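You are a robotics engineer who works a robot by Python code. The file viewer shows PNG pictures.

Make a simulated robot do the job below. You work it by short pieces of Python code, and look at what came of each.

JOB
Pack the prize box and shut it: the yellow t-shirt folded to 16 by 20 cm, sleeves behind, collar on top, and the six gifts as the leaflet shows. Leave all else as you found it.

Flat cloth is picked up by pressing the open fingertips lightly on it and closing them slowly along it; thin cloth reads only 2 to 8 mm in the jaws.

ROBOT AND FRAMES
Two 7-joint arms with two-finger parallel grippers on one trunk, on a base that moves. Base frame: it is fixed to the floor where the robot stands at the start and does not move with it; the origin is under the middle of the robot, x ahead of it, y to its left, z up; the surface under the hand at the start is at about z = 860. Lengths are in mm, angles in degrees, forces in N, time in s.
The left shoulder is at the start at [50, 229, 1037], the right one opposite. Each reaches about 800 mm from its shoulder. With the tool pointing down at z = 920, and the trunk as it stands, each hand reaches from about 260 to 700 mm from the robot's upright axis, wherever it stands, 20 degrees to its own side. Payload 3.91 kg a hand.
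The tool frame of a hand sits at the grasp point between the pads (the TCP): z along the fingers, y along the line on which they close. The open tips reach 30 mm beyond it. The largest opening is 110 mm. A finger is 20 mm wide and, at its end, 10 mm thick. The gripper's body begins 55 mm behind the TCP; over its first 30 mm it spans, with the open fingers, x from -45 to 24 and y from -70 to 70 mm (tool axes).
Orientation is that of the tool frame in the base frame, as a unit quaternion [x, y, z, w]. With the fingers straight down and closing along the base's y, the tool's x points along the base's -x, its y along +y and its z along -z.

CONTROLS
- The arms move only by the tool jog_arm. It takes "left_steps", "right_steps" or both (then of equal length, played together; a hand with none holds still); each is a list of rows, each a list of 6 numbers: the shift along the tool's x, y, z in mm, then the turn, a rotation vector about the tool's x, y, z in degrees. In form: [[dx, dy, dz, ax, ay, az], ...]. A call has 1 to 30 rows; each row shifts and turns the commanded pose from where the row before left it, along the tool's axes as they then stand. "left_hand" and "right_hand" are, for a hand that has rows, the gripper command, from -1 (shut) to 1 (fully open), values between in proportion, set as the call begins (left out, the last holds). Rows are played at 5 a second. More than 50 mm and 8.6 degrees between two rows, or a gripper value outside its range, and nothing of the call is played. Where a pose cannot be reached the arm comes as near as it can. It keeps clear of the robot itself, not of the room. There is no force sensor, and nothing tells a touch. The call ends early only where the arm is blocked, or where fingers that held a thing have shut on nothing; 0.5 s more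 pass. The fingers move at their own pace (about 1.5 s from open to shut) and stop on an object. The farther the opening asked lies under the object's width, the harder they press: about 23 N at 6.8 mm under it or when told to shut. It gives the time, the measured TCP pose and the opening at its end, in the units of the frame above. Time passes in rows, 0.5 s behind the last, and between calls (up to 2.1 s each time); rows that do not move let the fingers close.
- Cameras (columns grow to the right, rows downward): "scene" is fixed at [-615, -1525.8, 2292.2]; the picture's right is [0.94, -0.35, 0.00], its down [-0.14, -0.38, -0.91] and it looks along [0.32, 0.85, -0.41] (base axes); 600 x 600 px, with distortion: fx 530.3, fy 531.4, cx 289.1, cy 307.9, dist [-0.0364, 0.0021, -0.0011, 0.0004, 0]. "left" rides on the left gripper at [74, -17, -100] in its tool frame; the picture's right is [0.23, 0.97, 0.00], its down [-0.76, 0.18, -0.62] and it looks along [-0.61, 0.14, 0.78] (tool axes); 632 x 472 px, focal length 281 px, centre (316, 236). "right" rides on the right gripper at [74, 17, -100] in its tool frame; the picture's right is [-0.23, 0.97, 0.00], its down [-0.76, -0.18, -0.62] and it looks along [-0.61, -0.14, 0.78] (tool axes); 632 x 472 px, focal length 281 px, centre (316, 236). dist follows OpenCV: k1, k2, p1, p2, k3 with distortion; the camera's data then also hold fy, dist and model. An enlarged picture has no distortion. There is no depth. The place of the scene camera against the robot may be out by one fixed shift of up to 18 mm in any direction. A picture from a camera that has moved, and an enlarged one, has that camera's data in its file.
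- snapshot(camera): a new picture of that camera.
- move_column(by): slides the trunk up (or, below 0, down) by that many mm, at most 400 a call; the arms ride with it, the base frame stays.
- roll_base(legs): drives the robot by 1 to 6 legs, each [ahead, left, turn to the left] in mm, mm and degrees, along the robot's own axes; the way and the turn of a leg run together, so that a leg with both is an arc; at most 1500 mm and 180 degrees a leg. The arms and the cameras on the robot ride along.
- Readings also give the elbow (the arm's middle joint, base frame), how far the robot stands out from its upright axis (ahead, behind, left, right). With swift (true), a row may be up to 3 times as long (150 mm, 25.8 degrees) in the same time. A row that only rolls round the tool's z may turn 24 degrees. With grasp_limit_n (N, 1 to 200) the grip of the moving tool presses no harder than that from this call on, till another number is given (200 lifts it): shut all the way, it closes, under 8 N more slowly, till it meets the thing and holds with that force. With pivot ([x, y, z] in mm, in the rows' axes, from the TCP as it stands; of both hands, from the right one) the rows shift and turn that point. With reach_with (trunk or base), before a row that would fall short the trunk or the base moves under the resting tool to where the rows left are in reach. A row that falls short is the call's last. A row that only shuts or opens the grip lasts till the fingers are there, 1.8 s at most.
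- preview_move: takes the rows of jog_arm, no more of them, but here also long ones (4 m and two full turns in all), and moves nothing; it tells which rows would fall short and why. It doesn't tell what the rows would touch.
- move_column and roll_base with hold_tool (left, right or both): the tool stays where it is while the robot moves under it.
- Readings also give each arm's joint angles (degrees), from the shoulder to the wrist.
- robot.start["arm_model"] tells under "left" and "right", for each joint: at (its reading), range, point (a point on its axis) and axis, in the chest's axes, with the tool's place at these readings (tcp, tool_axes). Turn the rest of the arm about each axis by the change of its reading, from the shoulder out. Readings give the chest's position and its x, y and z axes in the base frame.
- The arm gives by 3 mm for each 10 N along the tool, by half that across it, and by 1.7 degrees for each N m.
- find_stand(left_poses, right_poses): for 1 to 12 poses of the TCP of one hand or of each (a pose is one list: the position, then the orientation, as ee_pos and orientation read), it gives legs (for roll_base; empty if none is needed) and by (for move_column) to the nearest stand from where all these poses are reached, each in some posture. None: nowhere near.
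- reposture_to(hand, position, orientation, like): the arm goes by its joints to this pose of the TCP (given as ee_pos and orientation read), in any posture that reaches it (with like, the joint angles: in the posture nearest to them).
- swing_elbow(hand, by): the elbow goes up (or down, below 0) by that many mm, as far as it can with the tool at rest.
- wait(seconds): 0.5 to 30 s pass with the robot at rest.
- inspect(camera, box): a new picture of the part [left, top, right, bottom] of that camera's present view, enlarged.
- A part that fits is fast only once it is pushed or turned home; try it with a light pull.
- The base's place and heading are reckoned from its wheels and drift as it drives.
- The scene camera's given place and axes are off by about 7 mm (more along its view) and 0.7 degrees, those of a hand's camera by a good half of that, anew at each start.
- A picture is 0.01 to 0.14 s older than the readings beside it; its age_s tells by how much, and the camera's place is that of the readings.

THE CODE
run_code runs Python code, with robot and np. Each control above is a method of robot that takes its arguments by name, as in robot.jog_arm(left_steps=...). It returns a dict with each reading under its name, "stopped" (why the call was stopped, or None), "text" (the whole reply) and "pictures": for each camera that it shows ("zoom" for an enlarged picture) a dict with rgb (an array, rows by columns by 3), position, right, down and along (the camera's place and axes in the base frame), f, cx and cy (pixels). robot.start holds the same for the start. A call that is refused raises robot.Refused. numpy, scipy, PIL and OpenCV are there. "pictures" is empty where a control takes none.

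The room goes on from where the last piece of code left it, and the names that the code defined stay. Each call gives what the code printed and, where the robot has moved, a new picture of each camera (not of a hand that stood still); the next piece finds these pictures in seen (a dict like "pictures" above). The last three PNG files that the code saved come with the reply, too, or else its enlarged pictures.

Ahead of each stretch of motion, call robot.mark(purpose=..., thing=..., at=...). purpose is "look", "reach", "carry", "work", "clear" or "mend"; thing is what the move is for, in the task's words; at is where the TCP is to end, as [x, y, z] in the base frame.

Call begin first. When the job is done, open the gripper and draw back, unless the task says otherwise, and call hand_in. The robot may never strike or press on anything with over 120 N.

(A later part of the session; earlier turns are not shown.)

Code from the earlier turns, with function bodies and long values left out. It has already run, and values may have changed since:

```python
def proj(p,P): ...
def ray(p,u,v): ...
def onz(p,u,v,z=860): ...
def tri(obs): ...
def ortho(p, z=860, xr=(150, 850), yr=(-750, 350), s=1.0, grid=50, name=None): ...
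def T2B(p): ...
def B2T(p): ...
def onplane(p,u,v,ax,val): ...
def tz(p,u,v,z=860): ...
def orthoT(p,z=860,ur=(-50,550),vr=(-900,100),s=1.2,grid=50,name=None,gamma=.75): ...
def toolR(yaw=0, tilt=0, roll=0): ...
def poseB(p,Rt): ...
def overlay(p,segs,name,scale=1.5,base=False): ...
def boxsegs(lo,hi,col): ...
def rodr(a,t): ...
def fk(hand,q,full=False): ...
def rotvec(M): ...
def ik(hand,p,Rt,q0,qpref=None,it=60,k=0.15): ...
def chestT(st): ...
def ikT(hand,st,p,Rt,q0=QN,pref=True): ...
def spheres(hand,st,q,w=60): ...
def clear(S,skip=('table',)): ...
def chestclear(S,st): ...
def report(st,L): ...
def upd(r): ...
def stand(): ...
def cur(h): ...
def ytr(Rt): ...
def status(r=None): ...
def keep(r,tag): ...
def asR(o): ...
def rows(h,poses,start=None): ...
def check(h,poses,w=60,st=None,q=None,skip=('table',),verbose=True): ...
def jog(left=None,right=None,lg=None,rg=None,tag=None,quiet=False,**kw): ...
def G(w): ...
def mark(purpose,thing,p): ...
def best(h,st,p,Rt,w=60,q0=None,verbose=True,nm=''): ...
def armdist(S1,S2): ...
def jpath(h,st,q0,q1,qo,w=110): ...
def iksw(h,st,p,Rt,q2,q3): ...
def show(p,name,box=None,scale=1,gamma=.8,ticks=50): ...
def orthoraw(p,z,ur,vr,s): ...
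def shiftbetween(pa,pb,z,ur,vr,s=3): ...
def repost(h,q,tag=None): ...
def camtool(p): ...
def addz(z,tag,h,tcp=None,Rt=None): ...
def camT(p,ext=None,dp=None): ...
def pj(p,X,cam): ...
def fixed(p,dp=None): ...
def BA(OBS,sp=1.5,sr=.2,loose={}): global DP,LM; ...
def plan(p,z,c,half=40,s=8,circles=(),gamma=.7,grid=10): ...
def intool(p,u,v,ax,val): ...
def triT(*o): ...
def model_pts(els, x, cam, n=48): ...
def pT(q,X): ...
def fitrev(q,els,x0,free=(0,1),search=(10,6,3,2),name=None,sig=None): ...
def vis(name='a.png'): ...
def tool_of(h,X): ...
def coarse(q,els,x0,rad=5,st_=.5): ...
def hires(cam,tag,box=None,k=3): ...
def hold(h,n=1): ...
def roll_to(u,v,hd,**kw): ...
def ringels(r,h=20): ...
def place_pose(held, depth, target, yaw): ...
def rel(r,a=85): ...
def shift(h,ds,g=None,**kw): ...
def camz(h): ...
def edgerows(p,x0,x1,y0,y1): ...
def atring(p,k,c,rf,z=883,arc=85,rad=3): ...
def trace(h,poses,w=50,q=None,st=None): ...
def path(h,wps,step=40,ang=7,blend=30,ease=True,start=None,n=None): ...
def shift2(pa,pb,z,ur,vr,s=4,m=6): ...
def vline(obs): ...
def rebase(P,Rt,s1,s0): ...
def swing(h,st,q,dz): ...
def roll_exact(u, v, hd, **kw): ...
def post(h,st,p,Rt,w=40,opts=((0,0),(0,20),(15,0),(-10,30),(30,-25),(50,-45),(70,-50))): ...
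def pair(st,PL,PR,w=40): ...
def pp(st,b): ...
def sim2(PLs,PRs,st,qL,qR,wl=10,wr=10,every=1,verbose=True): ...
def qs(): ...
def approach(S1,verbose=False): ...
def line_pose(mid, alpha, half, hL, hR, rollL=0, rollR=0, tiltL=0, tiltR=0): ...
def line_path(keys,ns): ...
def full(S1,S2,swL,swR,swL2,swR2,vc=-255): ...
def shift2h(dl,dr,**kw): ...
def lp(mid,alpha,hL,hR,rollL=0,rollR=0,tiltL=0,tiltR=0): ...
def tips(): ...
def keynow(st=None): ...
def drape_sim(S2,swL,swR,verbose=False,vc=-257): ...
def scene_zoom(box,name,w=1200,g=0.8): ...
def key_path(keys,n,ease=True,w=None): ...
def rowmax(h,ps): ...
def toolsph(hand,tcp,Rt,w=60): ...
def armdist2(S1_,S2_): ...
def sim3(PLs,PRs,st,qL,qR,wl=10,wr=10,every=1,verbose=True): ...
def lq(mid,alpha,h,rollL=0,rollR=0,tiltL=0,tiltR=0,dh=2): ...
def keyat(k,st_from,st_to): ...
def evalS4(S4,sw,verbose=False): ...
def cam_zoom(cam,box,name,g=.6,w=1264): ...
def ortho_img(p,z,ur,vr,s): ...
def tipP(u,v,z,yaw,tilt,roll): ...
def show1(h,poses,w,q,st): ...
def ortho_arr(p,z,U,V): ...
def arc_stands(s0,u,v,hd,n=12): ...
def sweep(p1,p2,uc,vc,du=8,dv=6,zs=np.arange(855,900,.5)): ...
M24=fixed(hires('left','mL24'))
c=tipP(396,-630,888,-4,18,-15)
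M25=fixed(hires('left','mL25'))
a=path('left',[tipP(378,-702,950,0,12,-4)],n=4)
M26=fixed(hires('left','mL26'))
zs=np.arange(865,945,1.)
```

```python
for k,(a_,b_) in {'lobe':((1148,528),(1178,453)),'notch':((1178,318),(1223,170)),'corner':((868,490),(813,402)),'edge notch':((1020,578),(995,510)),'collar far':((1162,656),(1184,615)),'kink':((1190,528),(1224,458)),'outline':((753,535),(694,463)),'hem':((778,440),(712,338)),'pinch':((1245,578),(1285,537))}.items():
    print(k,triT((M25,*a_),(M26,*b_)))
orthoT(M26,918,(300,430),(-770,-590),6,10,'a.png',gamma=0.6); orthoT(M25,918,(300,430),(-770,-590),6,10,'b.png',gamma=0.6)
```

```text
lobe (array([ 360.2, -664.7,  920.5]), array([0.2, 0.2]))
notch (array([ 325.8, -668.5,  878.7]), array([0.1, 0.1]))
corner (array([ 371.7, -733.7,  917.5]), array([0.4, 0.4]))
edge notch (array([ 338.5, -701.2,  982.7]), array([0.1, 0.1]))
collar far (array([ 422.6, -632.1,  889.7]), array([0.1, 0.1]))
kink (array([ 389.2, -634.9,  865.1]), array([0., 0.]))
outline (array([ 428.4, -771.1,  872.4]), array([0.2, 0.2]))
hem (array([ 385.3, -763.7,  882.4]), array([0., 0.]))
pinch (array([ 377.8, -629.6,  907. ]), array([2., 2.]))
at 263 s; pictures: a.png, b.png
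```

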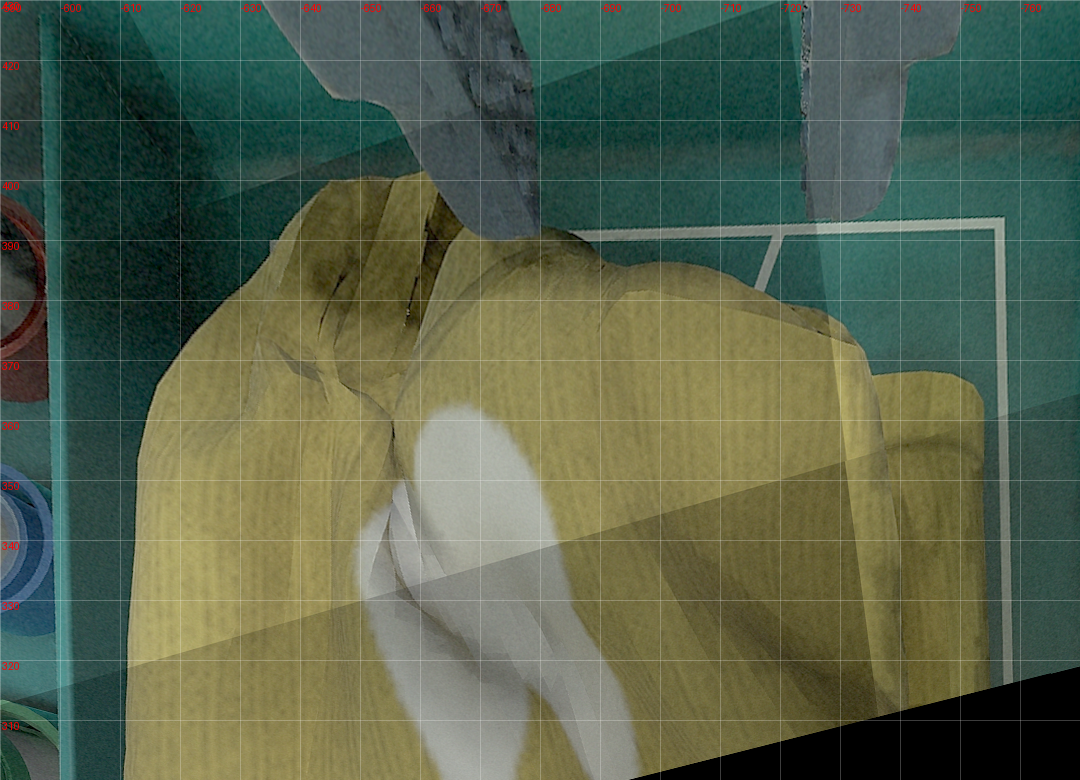

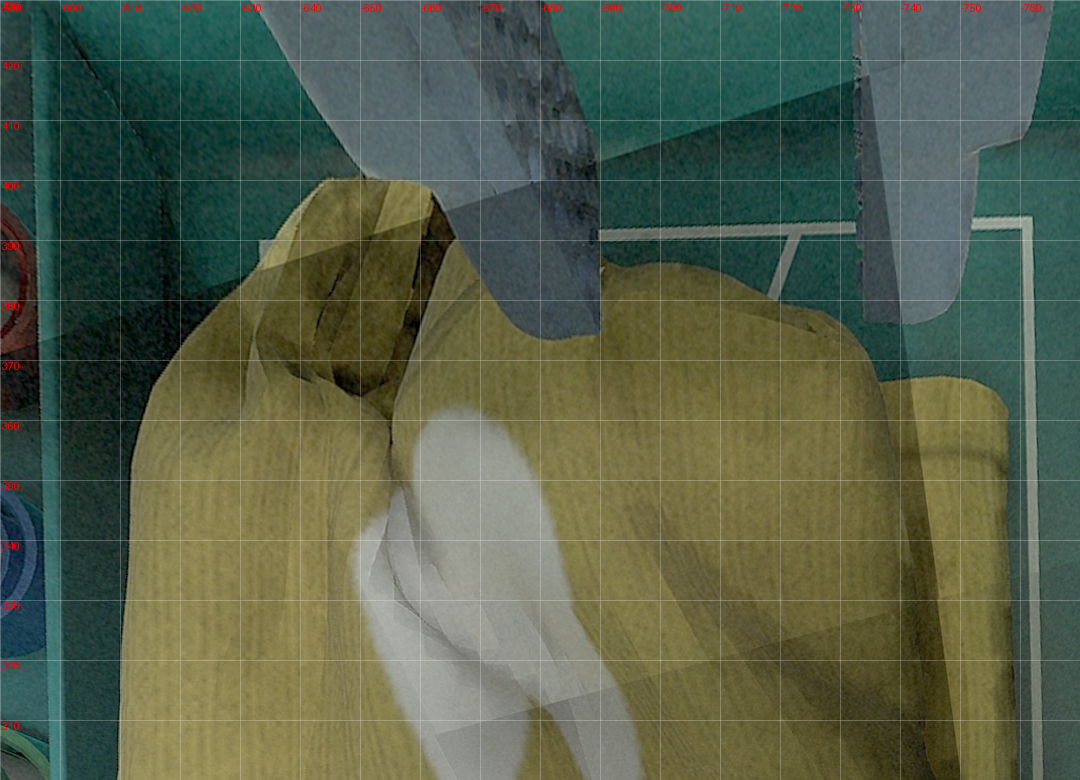

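```python
a=path('left',[tipP(374,-706,928,0,13,-3),tipP(377,-706.5,900,0,14,-3)],n=6,blend=8)
r=jog(left=a)
M27=fixed(hires('left','mL27',box=(130,30,520,290))); show(M27,'a.png',scale=1.35,gamma=0.6)
```

```text
left [ 369.8 -704.5  928.6] ytr [-0.1 14.  -2.8] w 34.5 q [ 57  27 -41  57  38 -87  54] elbow [ 135. -462. 1088.]
right [ -96.6 -961.6 1139.5] ytr [ 51.   -7.6 -64.4] w 22.3 q [  32   23  -33  144   -8 -109  -53] elbow [-368. -948.  990.]
stand [-319.6 -550.1  -39.6 1228.9] t 264.7
at 265 s; pictures: scene, left, a.png
```

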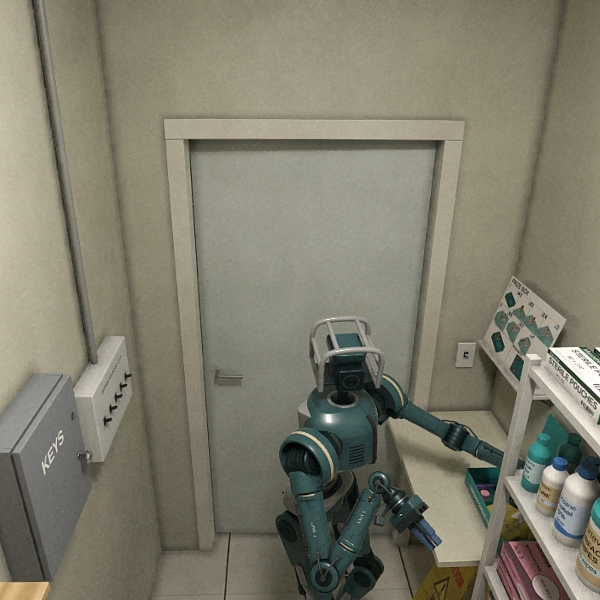

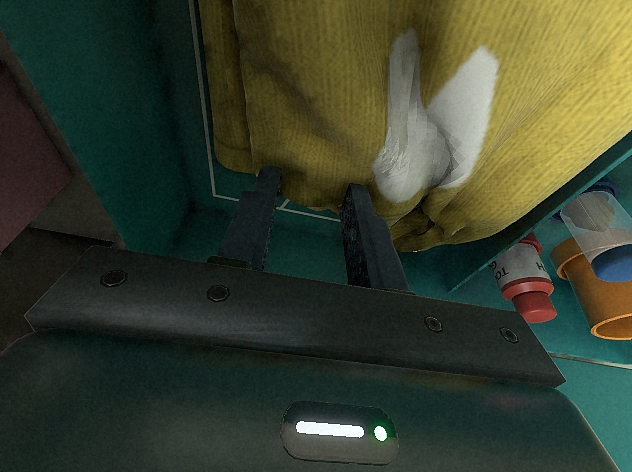

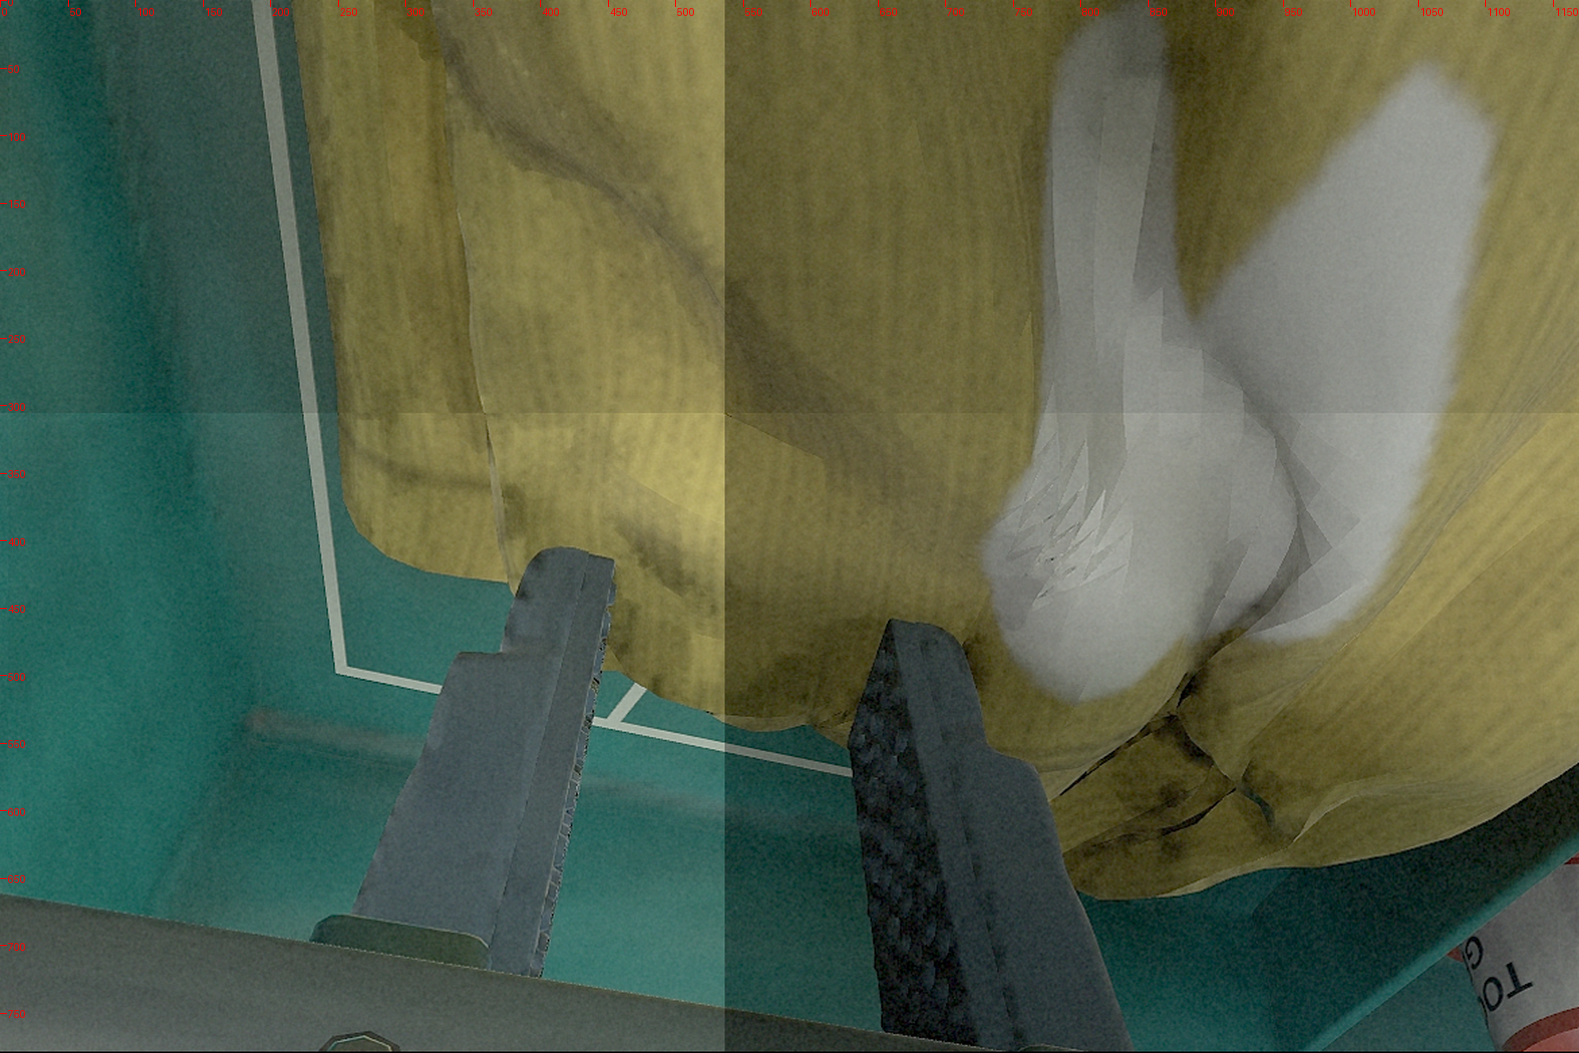

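```python
c=tipP(379,-706.5,888,0,14,-3)
r=jog(left=[tipP(378,-706.5,893,0,14,-3),c],quiet=True)
r=jog(left=[c]*7,lg=-1,grasp_limit_n=7)
a=[cur('left')]+path('left',[tipP(380,-712,925,2,16,0)],n=3)
r=jog(left=a,lg=-1,grasp_limit_n=20)
M28=fixed(hires('left','mL28')); show(M28,'a.png',box=(300,0,1896,900),scale=1.15,gamma=0.6)
```

```text
left [ 371.4 -705.2  917.3] ytr [-0.2 13.9 -3.3] w 11.7 q [ 56  26 -41  55  38 -85  53] elbow [ 134. -464. 1084.]
right [ -96.6 -961.6 1139.5] ytr [ 51.   -7.6 -64.4] w 22.3 q [  32   23  -33  144   -8 -109  -53] elbow [-368. -948.  990.]
stand [-319.6 -550.1  -39.6 1228.9] t 267.2
left [ 371.8 -711.6  953.6] ytr [ 2.1 16.2 -0.2] w 4.6 q [ 60  25 -42  56  35 -91  56] elbow [ 138. -476. 1099.]
right [ -96.6 -961.7 1139.5] ytr [ 51.   -7.6 -64.4] w 22.3 q [  32   23  -33  144   -8 -109  -53] elbow [-368. -948.  990.]
stand [-319.6 -550.1  -39.6 1228.9] t 268.4
at 269 s; pictures: scene, left, a.png
```

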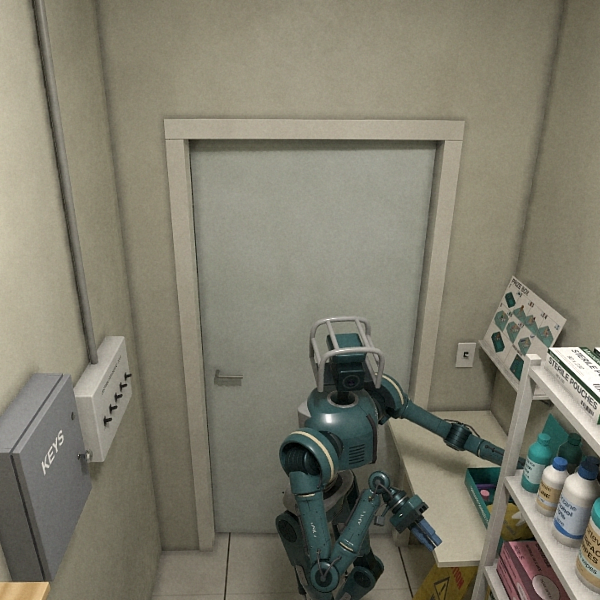

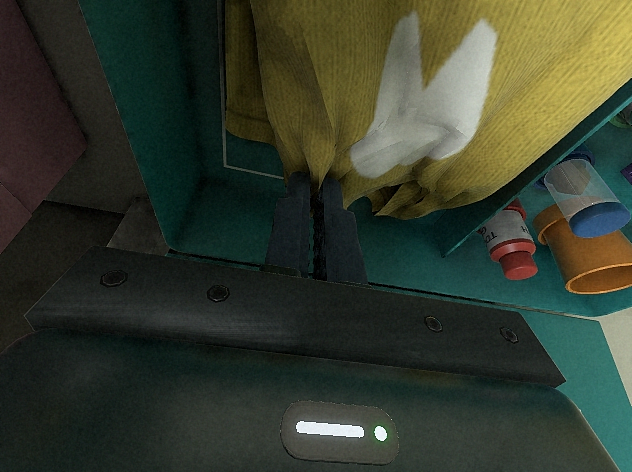

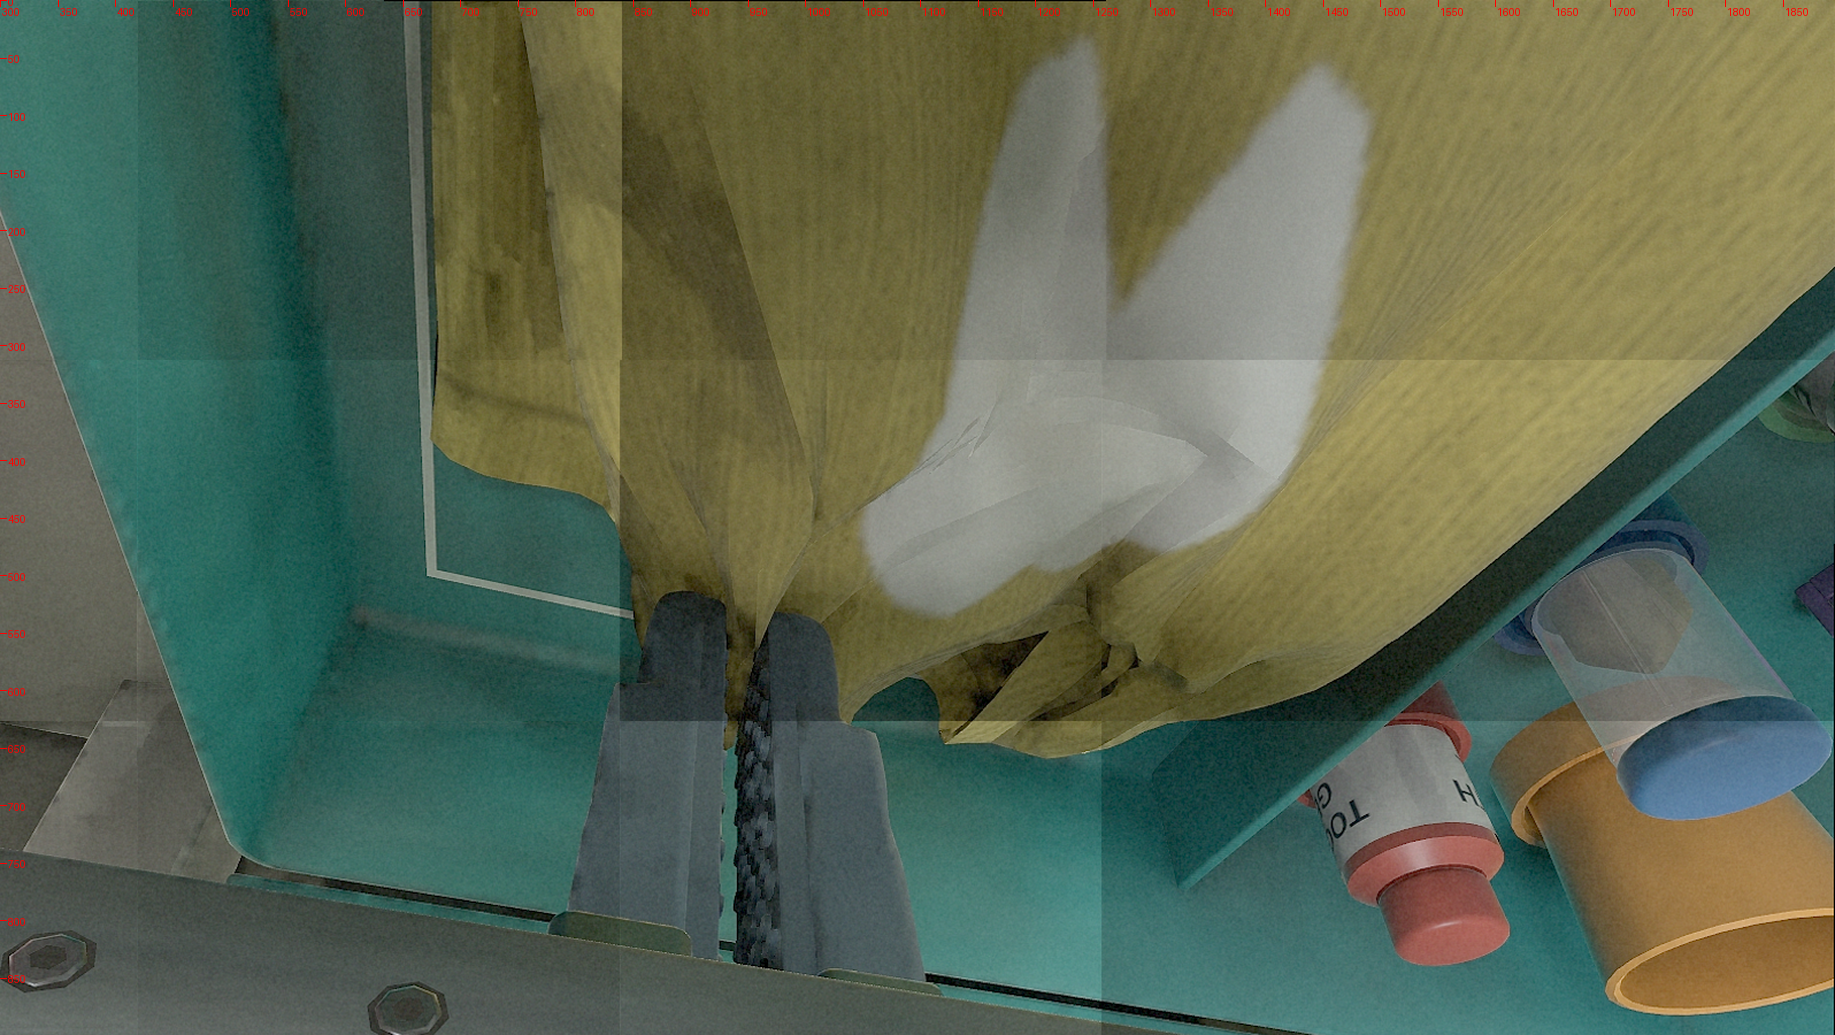

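```python
a=path('left',[tipP(382,-735,922,3,16,2),tipP(384,-750,905,4,16,3)],n=6,blend=10)
show1('left',a[-1:],5,qs()[0],stand())
r=jog(left=a)
M29=fixed(hires('left','mL29')); show(M29,'a.png',box=(300,0,1896,900),scale=1.15,gamma=0.6)
orthoT(M29,897,(270,450),(-800,-570),5,10,'b.png',gamma=0.6)
```

```text
l [ 384 -750  905] [ 4 16  3] [ 67  14 -46  35  32 -84  55] [ 124 -541 1124] (14, 'boxR', 17) 180 0
left [ 376.  -751.9  933.3] ytr [ 4.2 16.   3. ] w 4.6 q [ 67  14 -45  34  31 -84  55] elbow [ 123. -542. 1125.]
right [ -96.5 -961.6 1139.6] ytr [ 51.   -7.6 -64.4] w 22.3 q [  32   23  -33  144   -8 -109  -53] elbow [-368. -948.  990.]
stand [-319.5 -550.   -39.6 1228.9] t 270.2
at 270 s; pictures: scene, left, a.png, b.png
```

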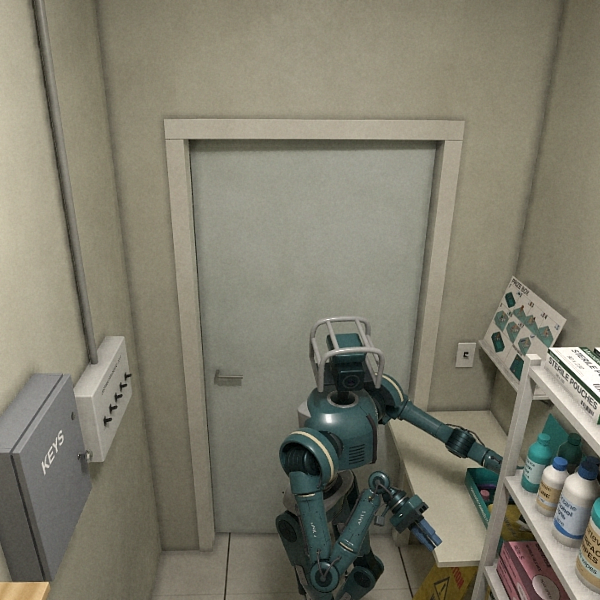

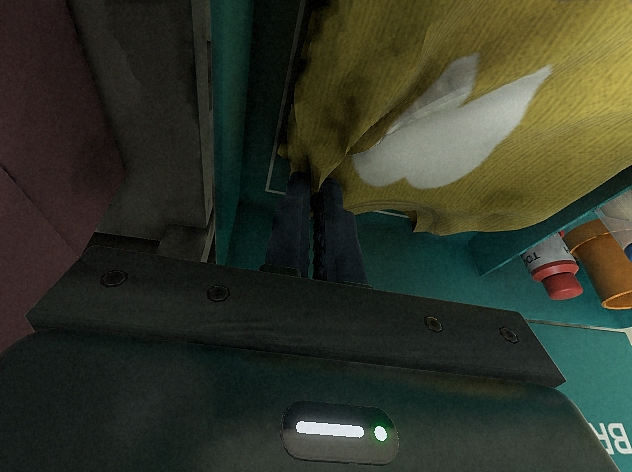

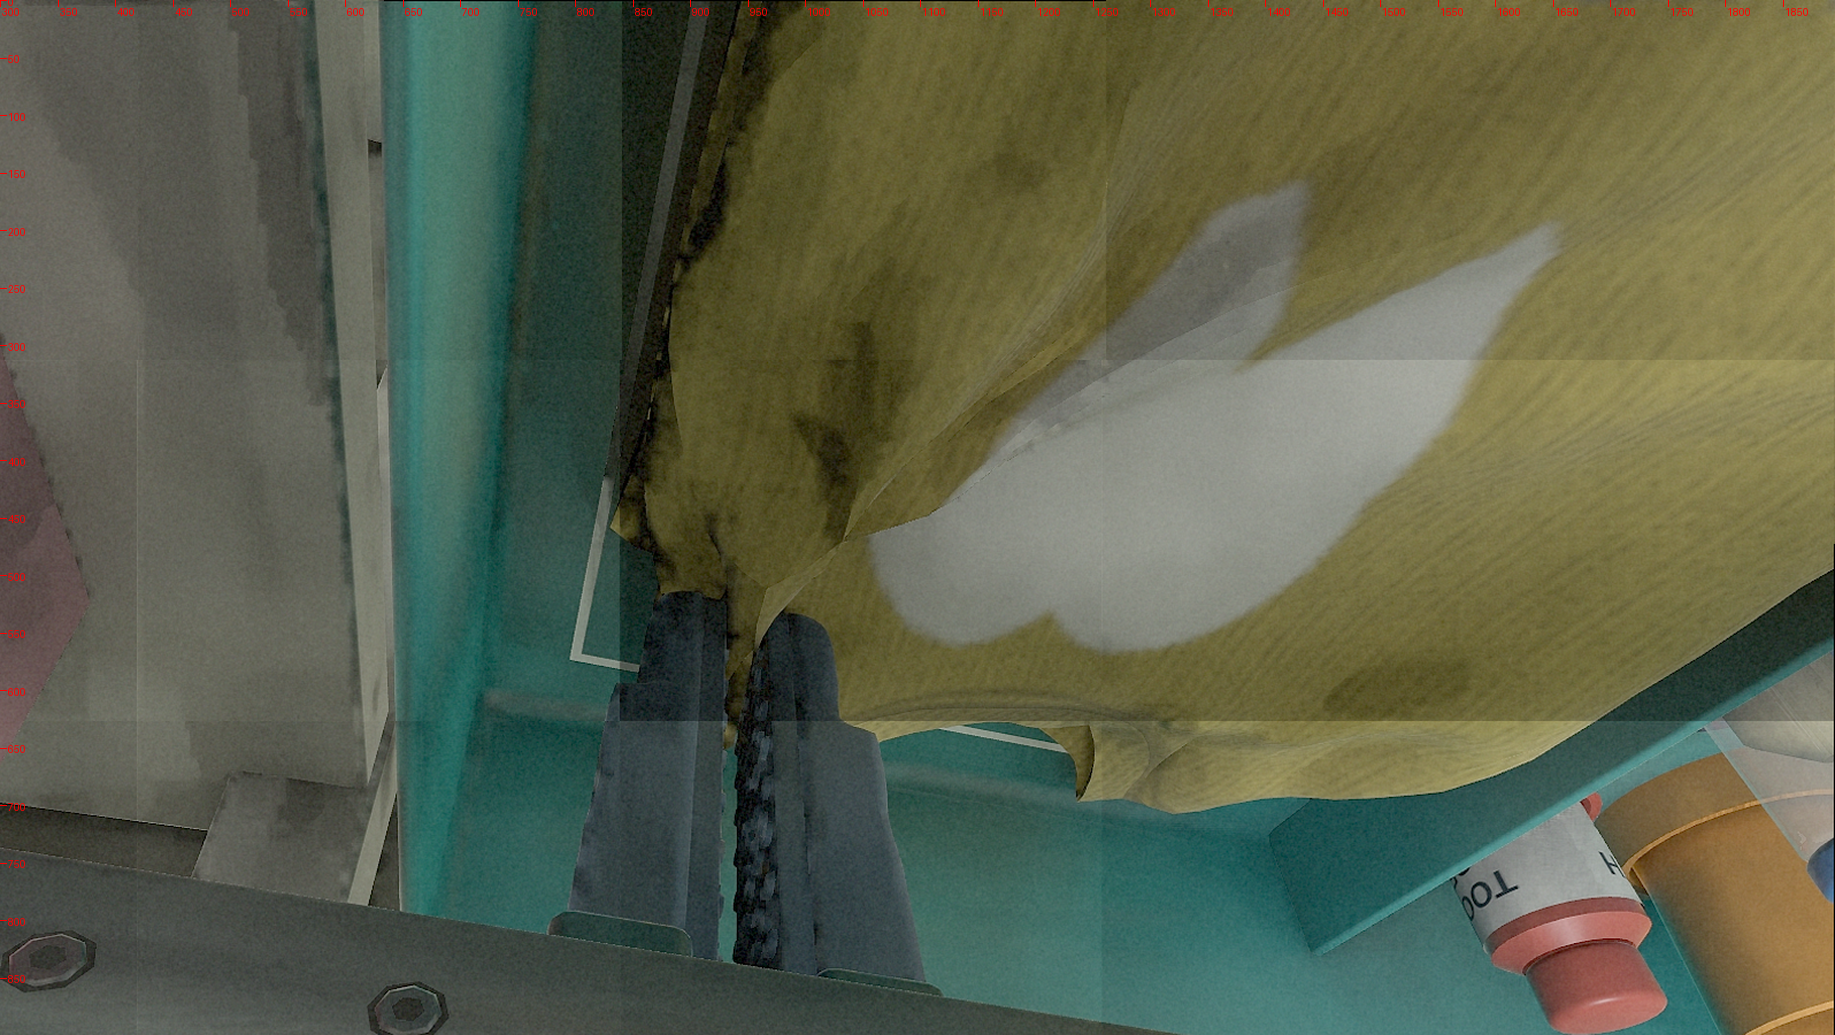

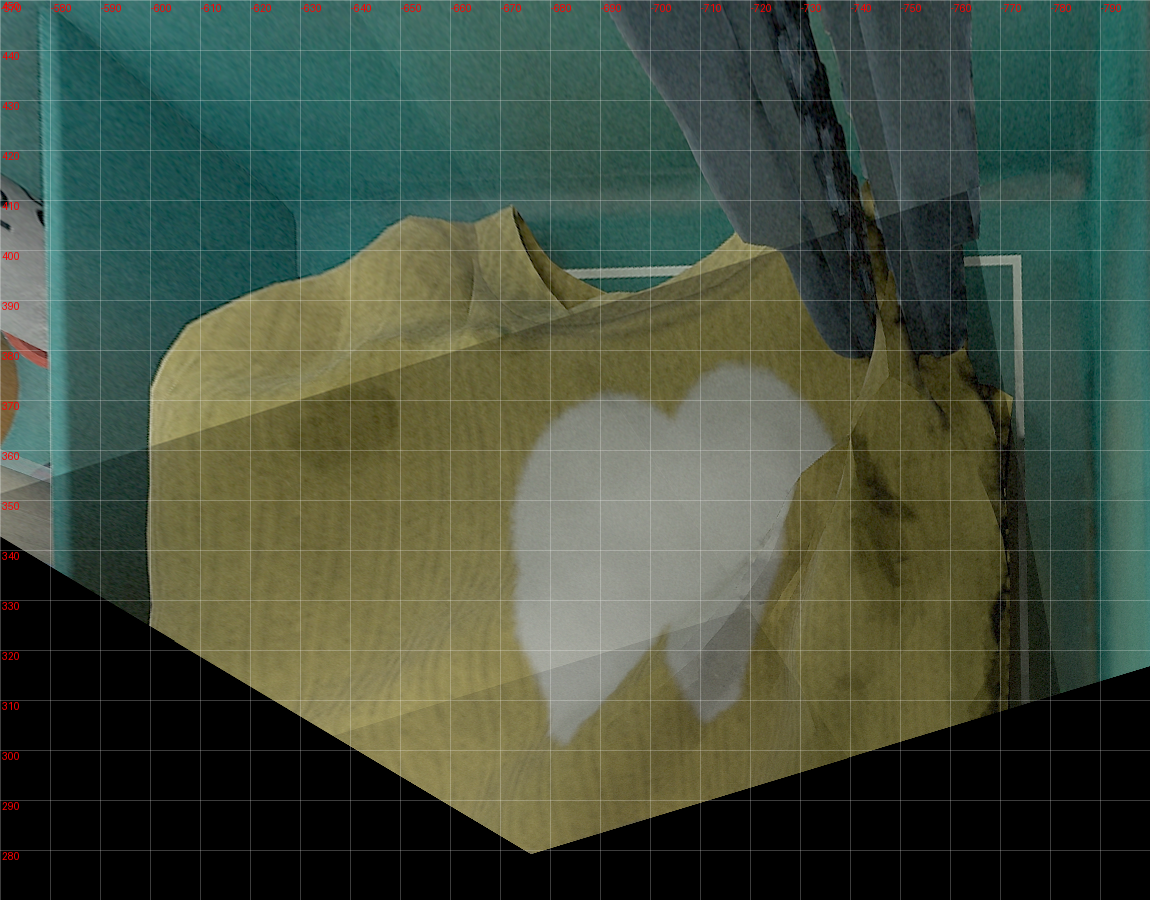

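```python
c=tipP(383,-746,889,3,16,0)
r=jog(left=[tipP(384,-748,897,4,16,2),c],quiet=True)
mark('clear','yellow t-shirt',[300,-690,1040])
a=[c,c]+path('left',[tipP(384,-749,915,3,16,0),tipP(372,-745,965,0,12,-3),tipP(305,-700,1015,-3,0,-3)],start=c,step=32,blend=20); print(len(a))
show1('left',a[2::2]+a[-1:],28,qs()[0],stand())
r=jog(left=a,lg=G(26))
M30=fixed(hires('left','mL30')); show(M30,'a.png',box=(400,0,1600,700),scale=1.5,gamma=0.6)
orthoT(M30,890,(200,460),(-800,-570),4.5,10,'b.png',gamma=0.6)
```

```text
10
  l [ 383 -748  903] [ 3 16  0] [ 64  17 -44  41  33 -84  55] [ 127 -522 1111] (7, 'boxR', 17) 185 0
  l [ 374 -745  954] [ 1 13 -2] [ 66  20 -41  49  37 -92  54] [ 138 -507 1121] (27, 'boxR', 16) 197 0
  l [ 337 -722  991] [-2  6 -3] [  64   25  -37   62   44 -105   54] [ 145 -480 1118] (48, 'board', 9) 209 0
  l [ 310 -704 1011] [-3  1 -3] [  63   28  -34   68   49 -112   56] [ 147 -465 1115] (66, 'board', 9) 215 0
  l [ 305 -700 1015] [-3  0 -3] [  62   28  -33   70   50 -114   56] [ 148 -463 1114] (70, 'board', 9) 216 0
left [ 304.9 -698.2 1044.9] ytr [-2.7 -0.1 -2.9] w 25.5 q [  64   30  -38   69   55 -112   58] elbow [ 153. -455. 1124.]
right [ -96.6 -961.7 1139.4] ytr [ 51.   -7.6 -64.4] w 22.3 q [  32   23  -33  144   -8 -109  -53] elbow [-368. -948.  990.]
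stand [-319.5 -550.2  -39.6 1228.7] t 273.4
at 273 s; pictures: scene, left, a.png, b.png
```

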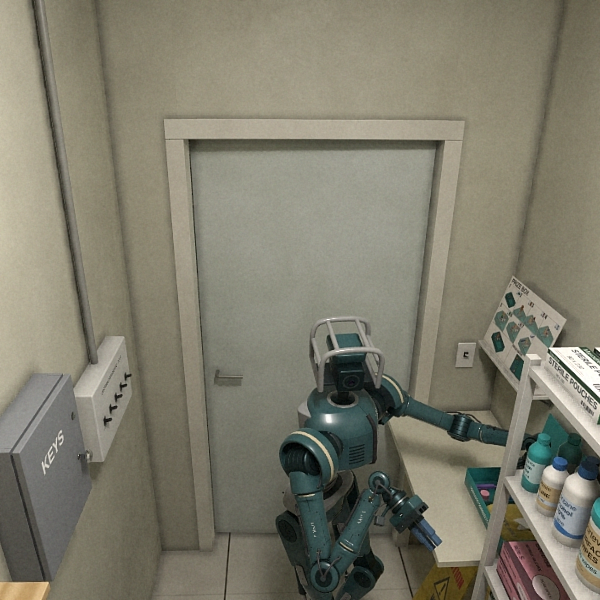

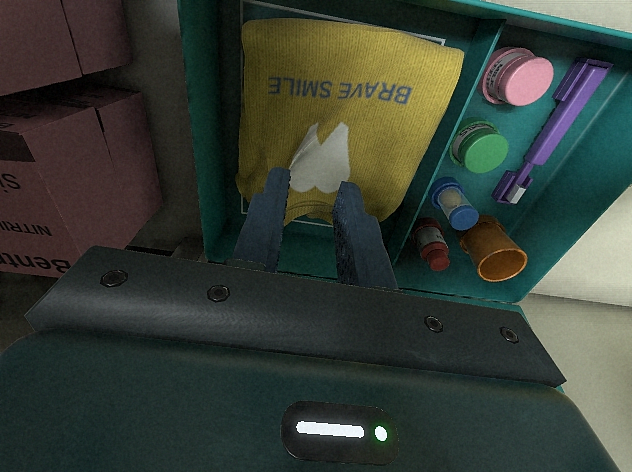

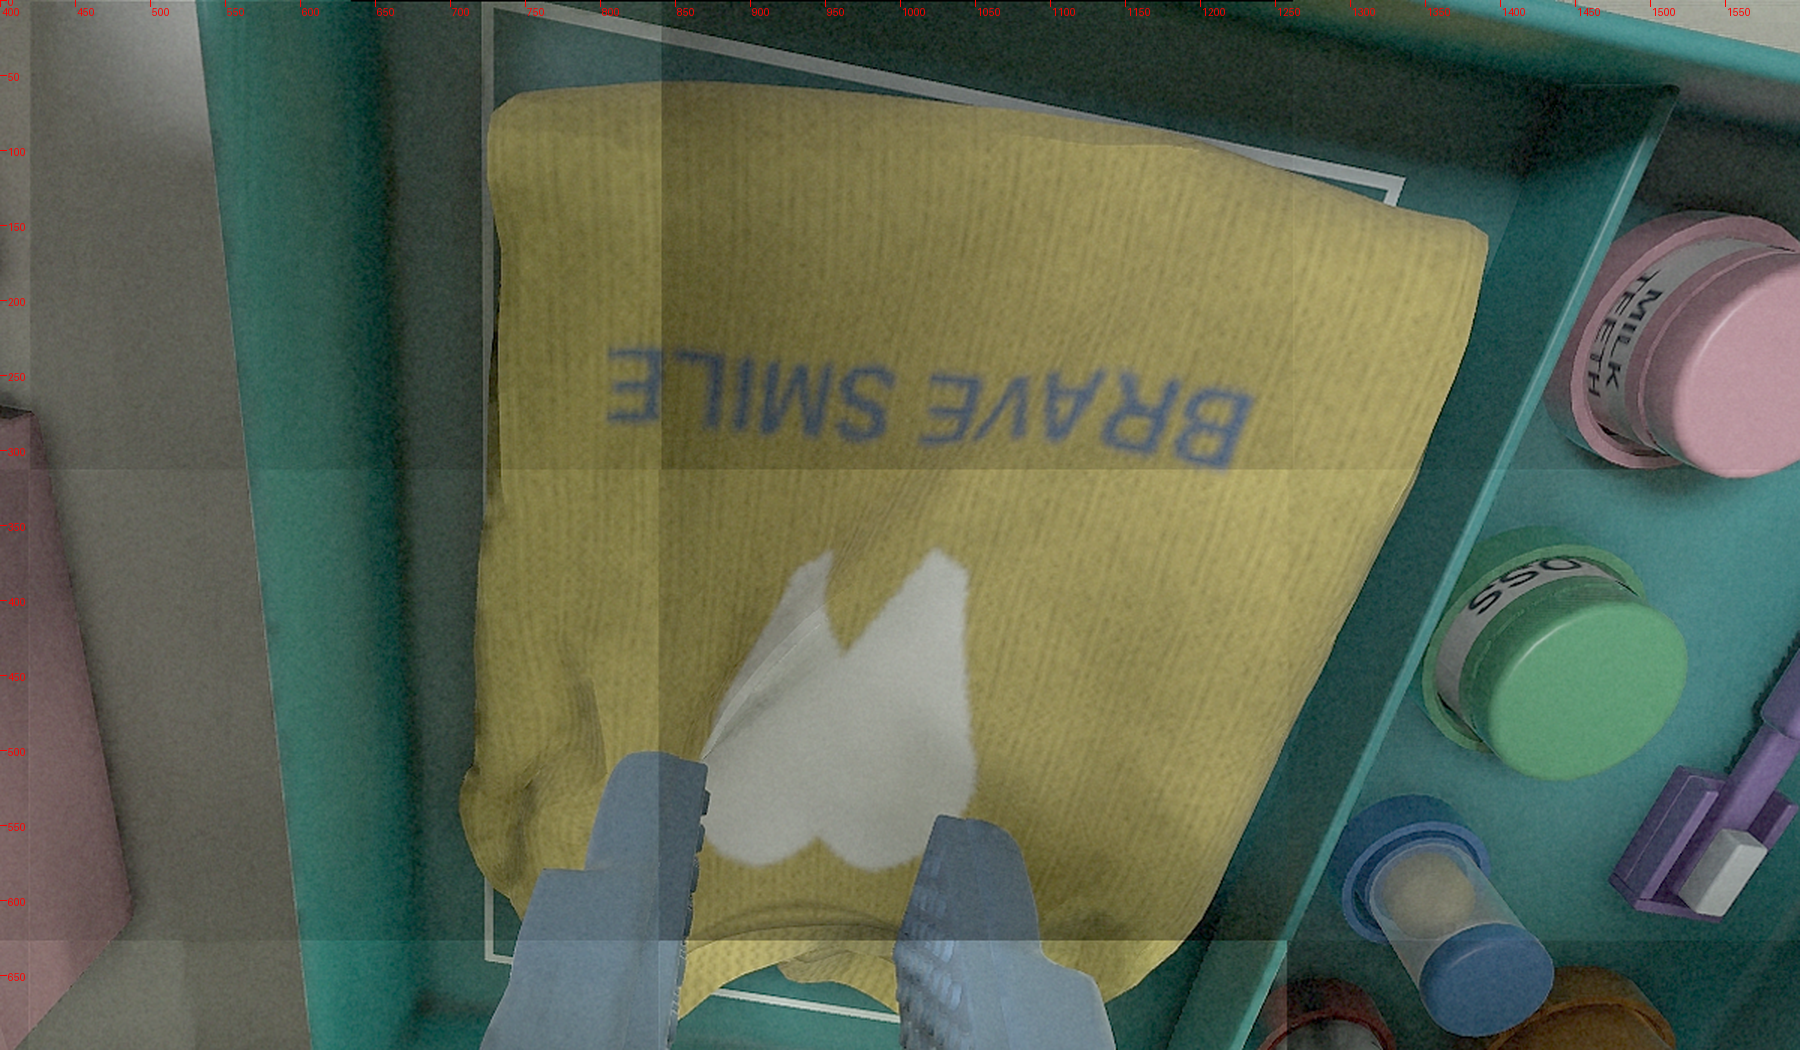

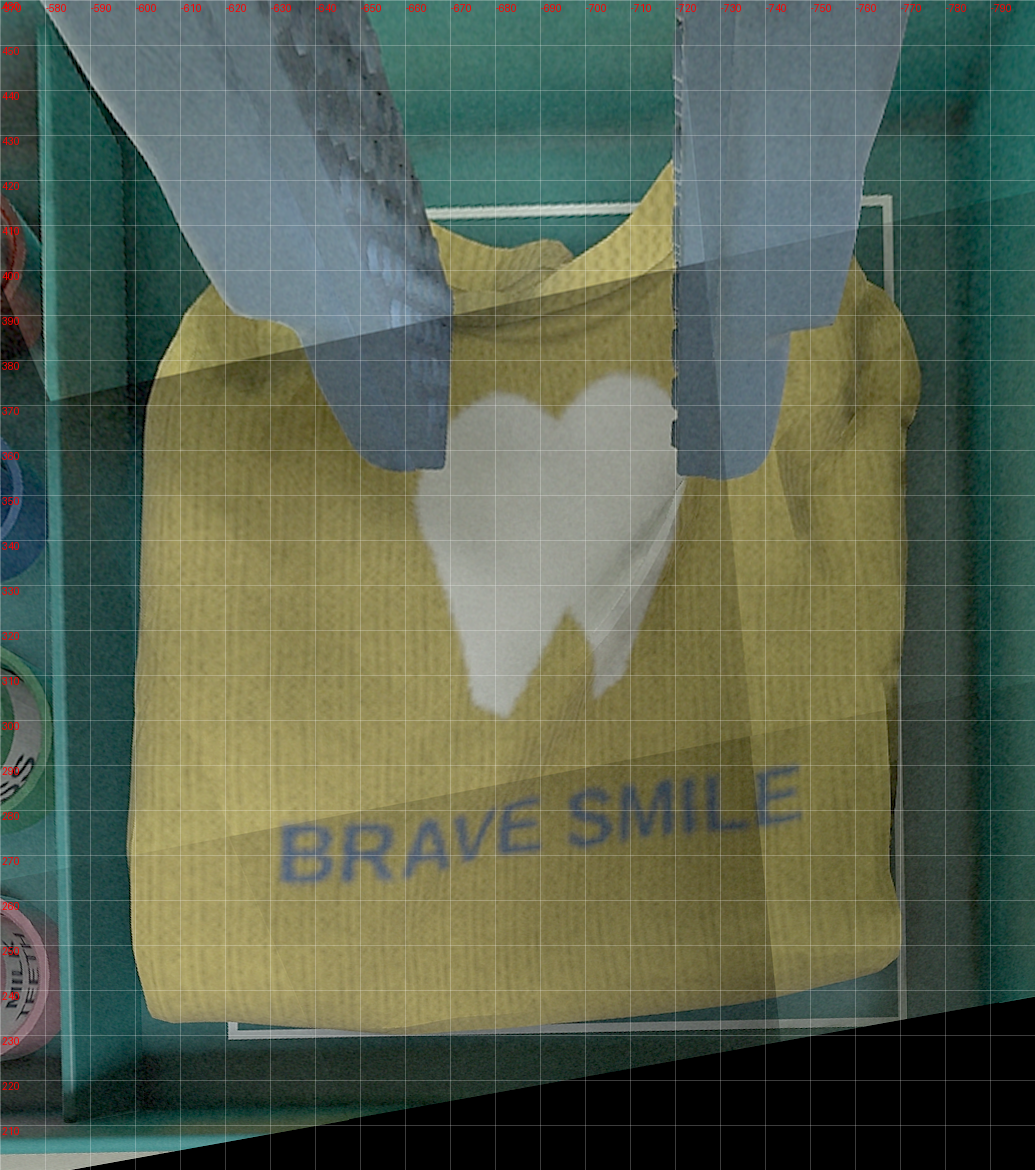

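```python
mark('reach','prize box lid',[455,-620,1190])
a=path('left',[tipP(372,-668,1055,-2,12,0)],step=30); print(len(a))
show1('left',a[-1:],90,qs()[0],stand())
r=jog(left=a,lg=G(90))
M31=fixed(hires('left','mL31')); show(M31,'a.png',box=(500,0,1500,500),scale=1.8,gamma=0.6,ticks=20)
orthoT(M31,895,(300,460),(-800,-570),6,10,'b.png',gamma=0.6)
```

```text
5
  l [ 372 -668 1055] [-2 12  0] [  70   34  -41   67   47 -108   52] [ 164 -442 1153] (67, 'ledge', 7) 238 0
left [ 366.3 -668.  1084. ] ytr [-2.  11.6  0.1] w 89.5 q [  72   35  -45   66   50 -106   53] elbow [ 166. -439. 1161.]
right [ -96.5 -961.5 1139.6] ytr [ 51.   -7.6 -64.4] w 22.3 q [  31   23  -33  144   -8 -109  -53] elbow [-369. -949.  990.]
stand [-319.6 -549.8  -39.6 1229.4] t 274.7
at 275 s; pictures: scene, left, a.png, b.png
```

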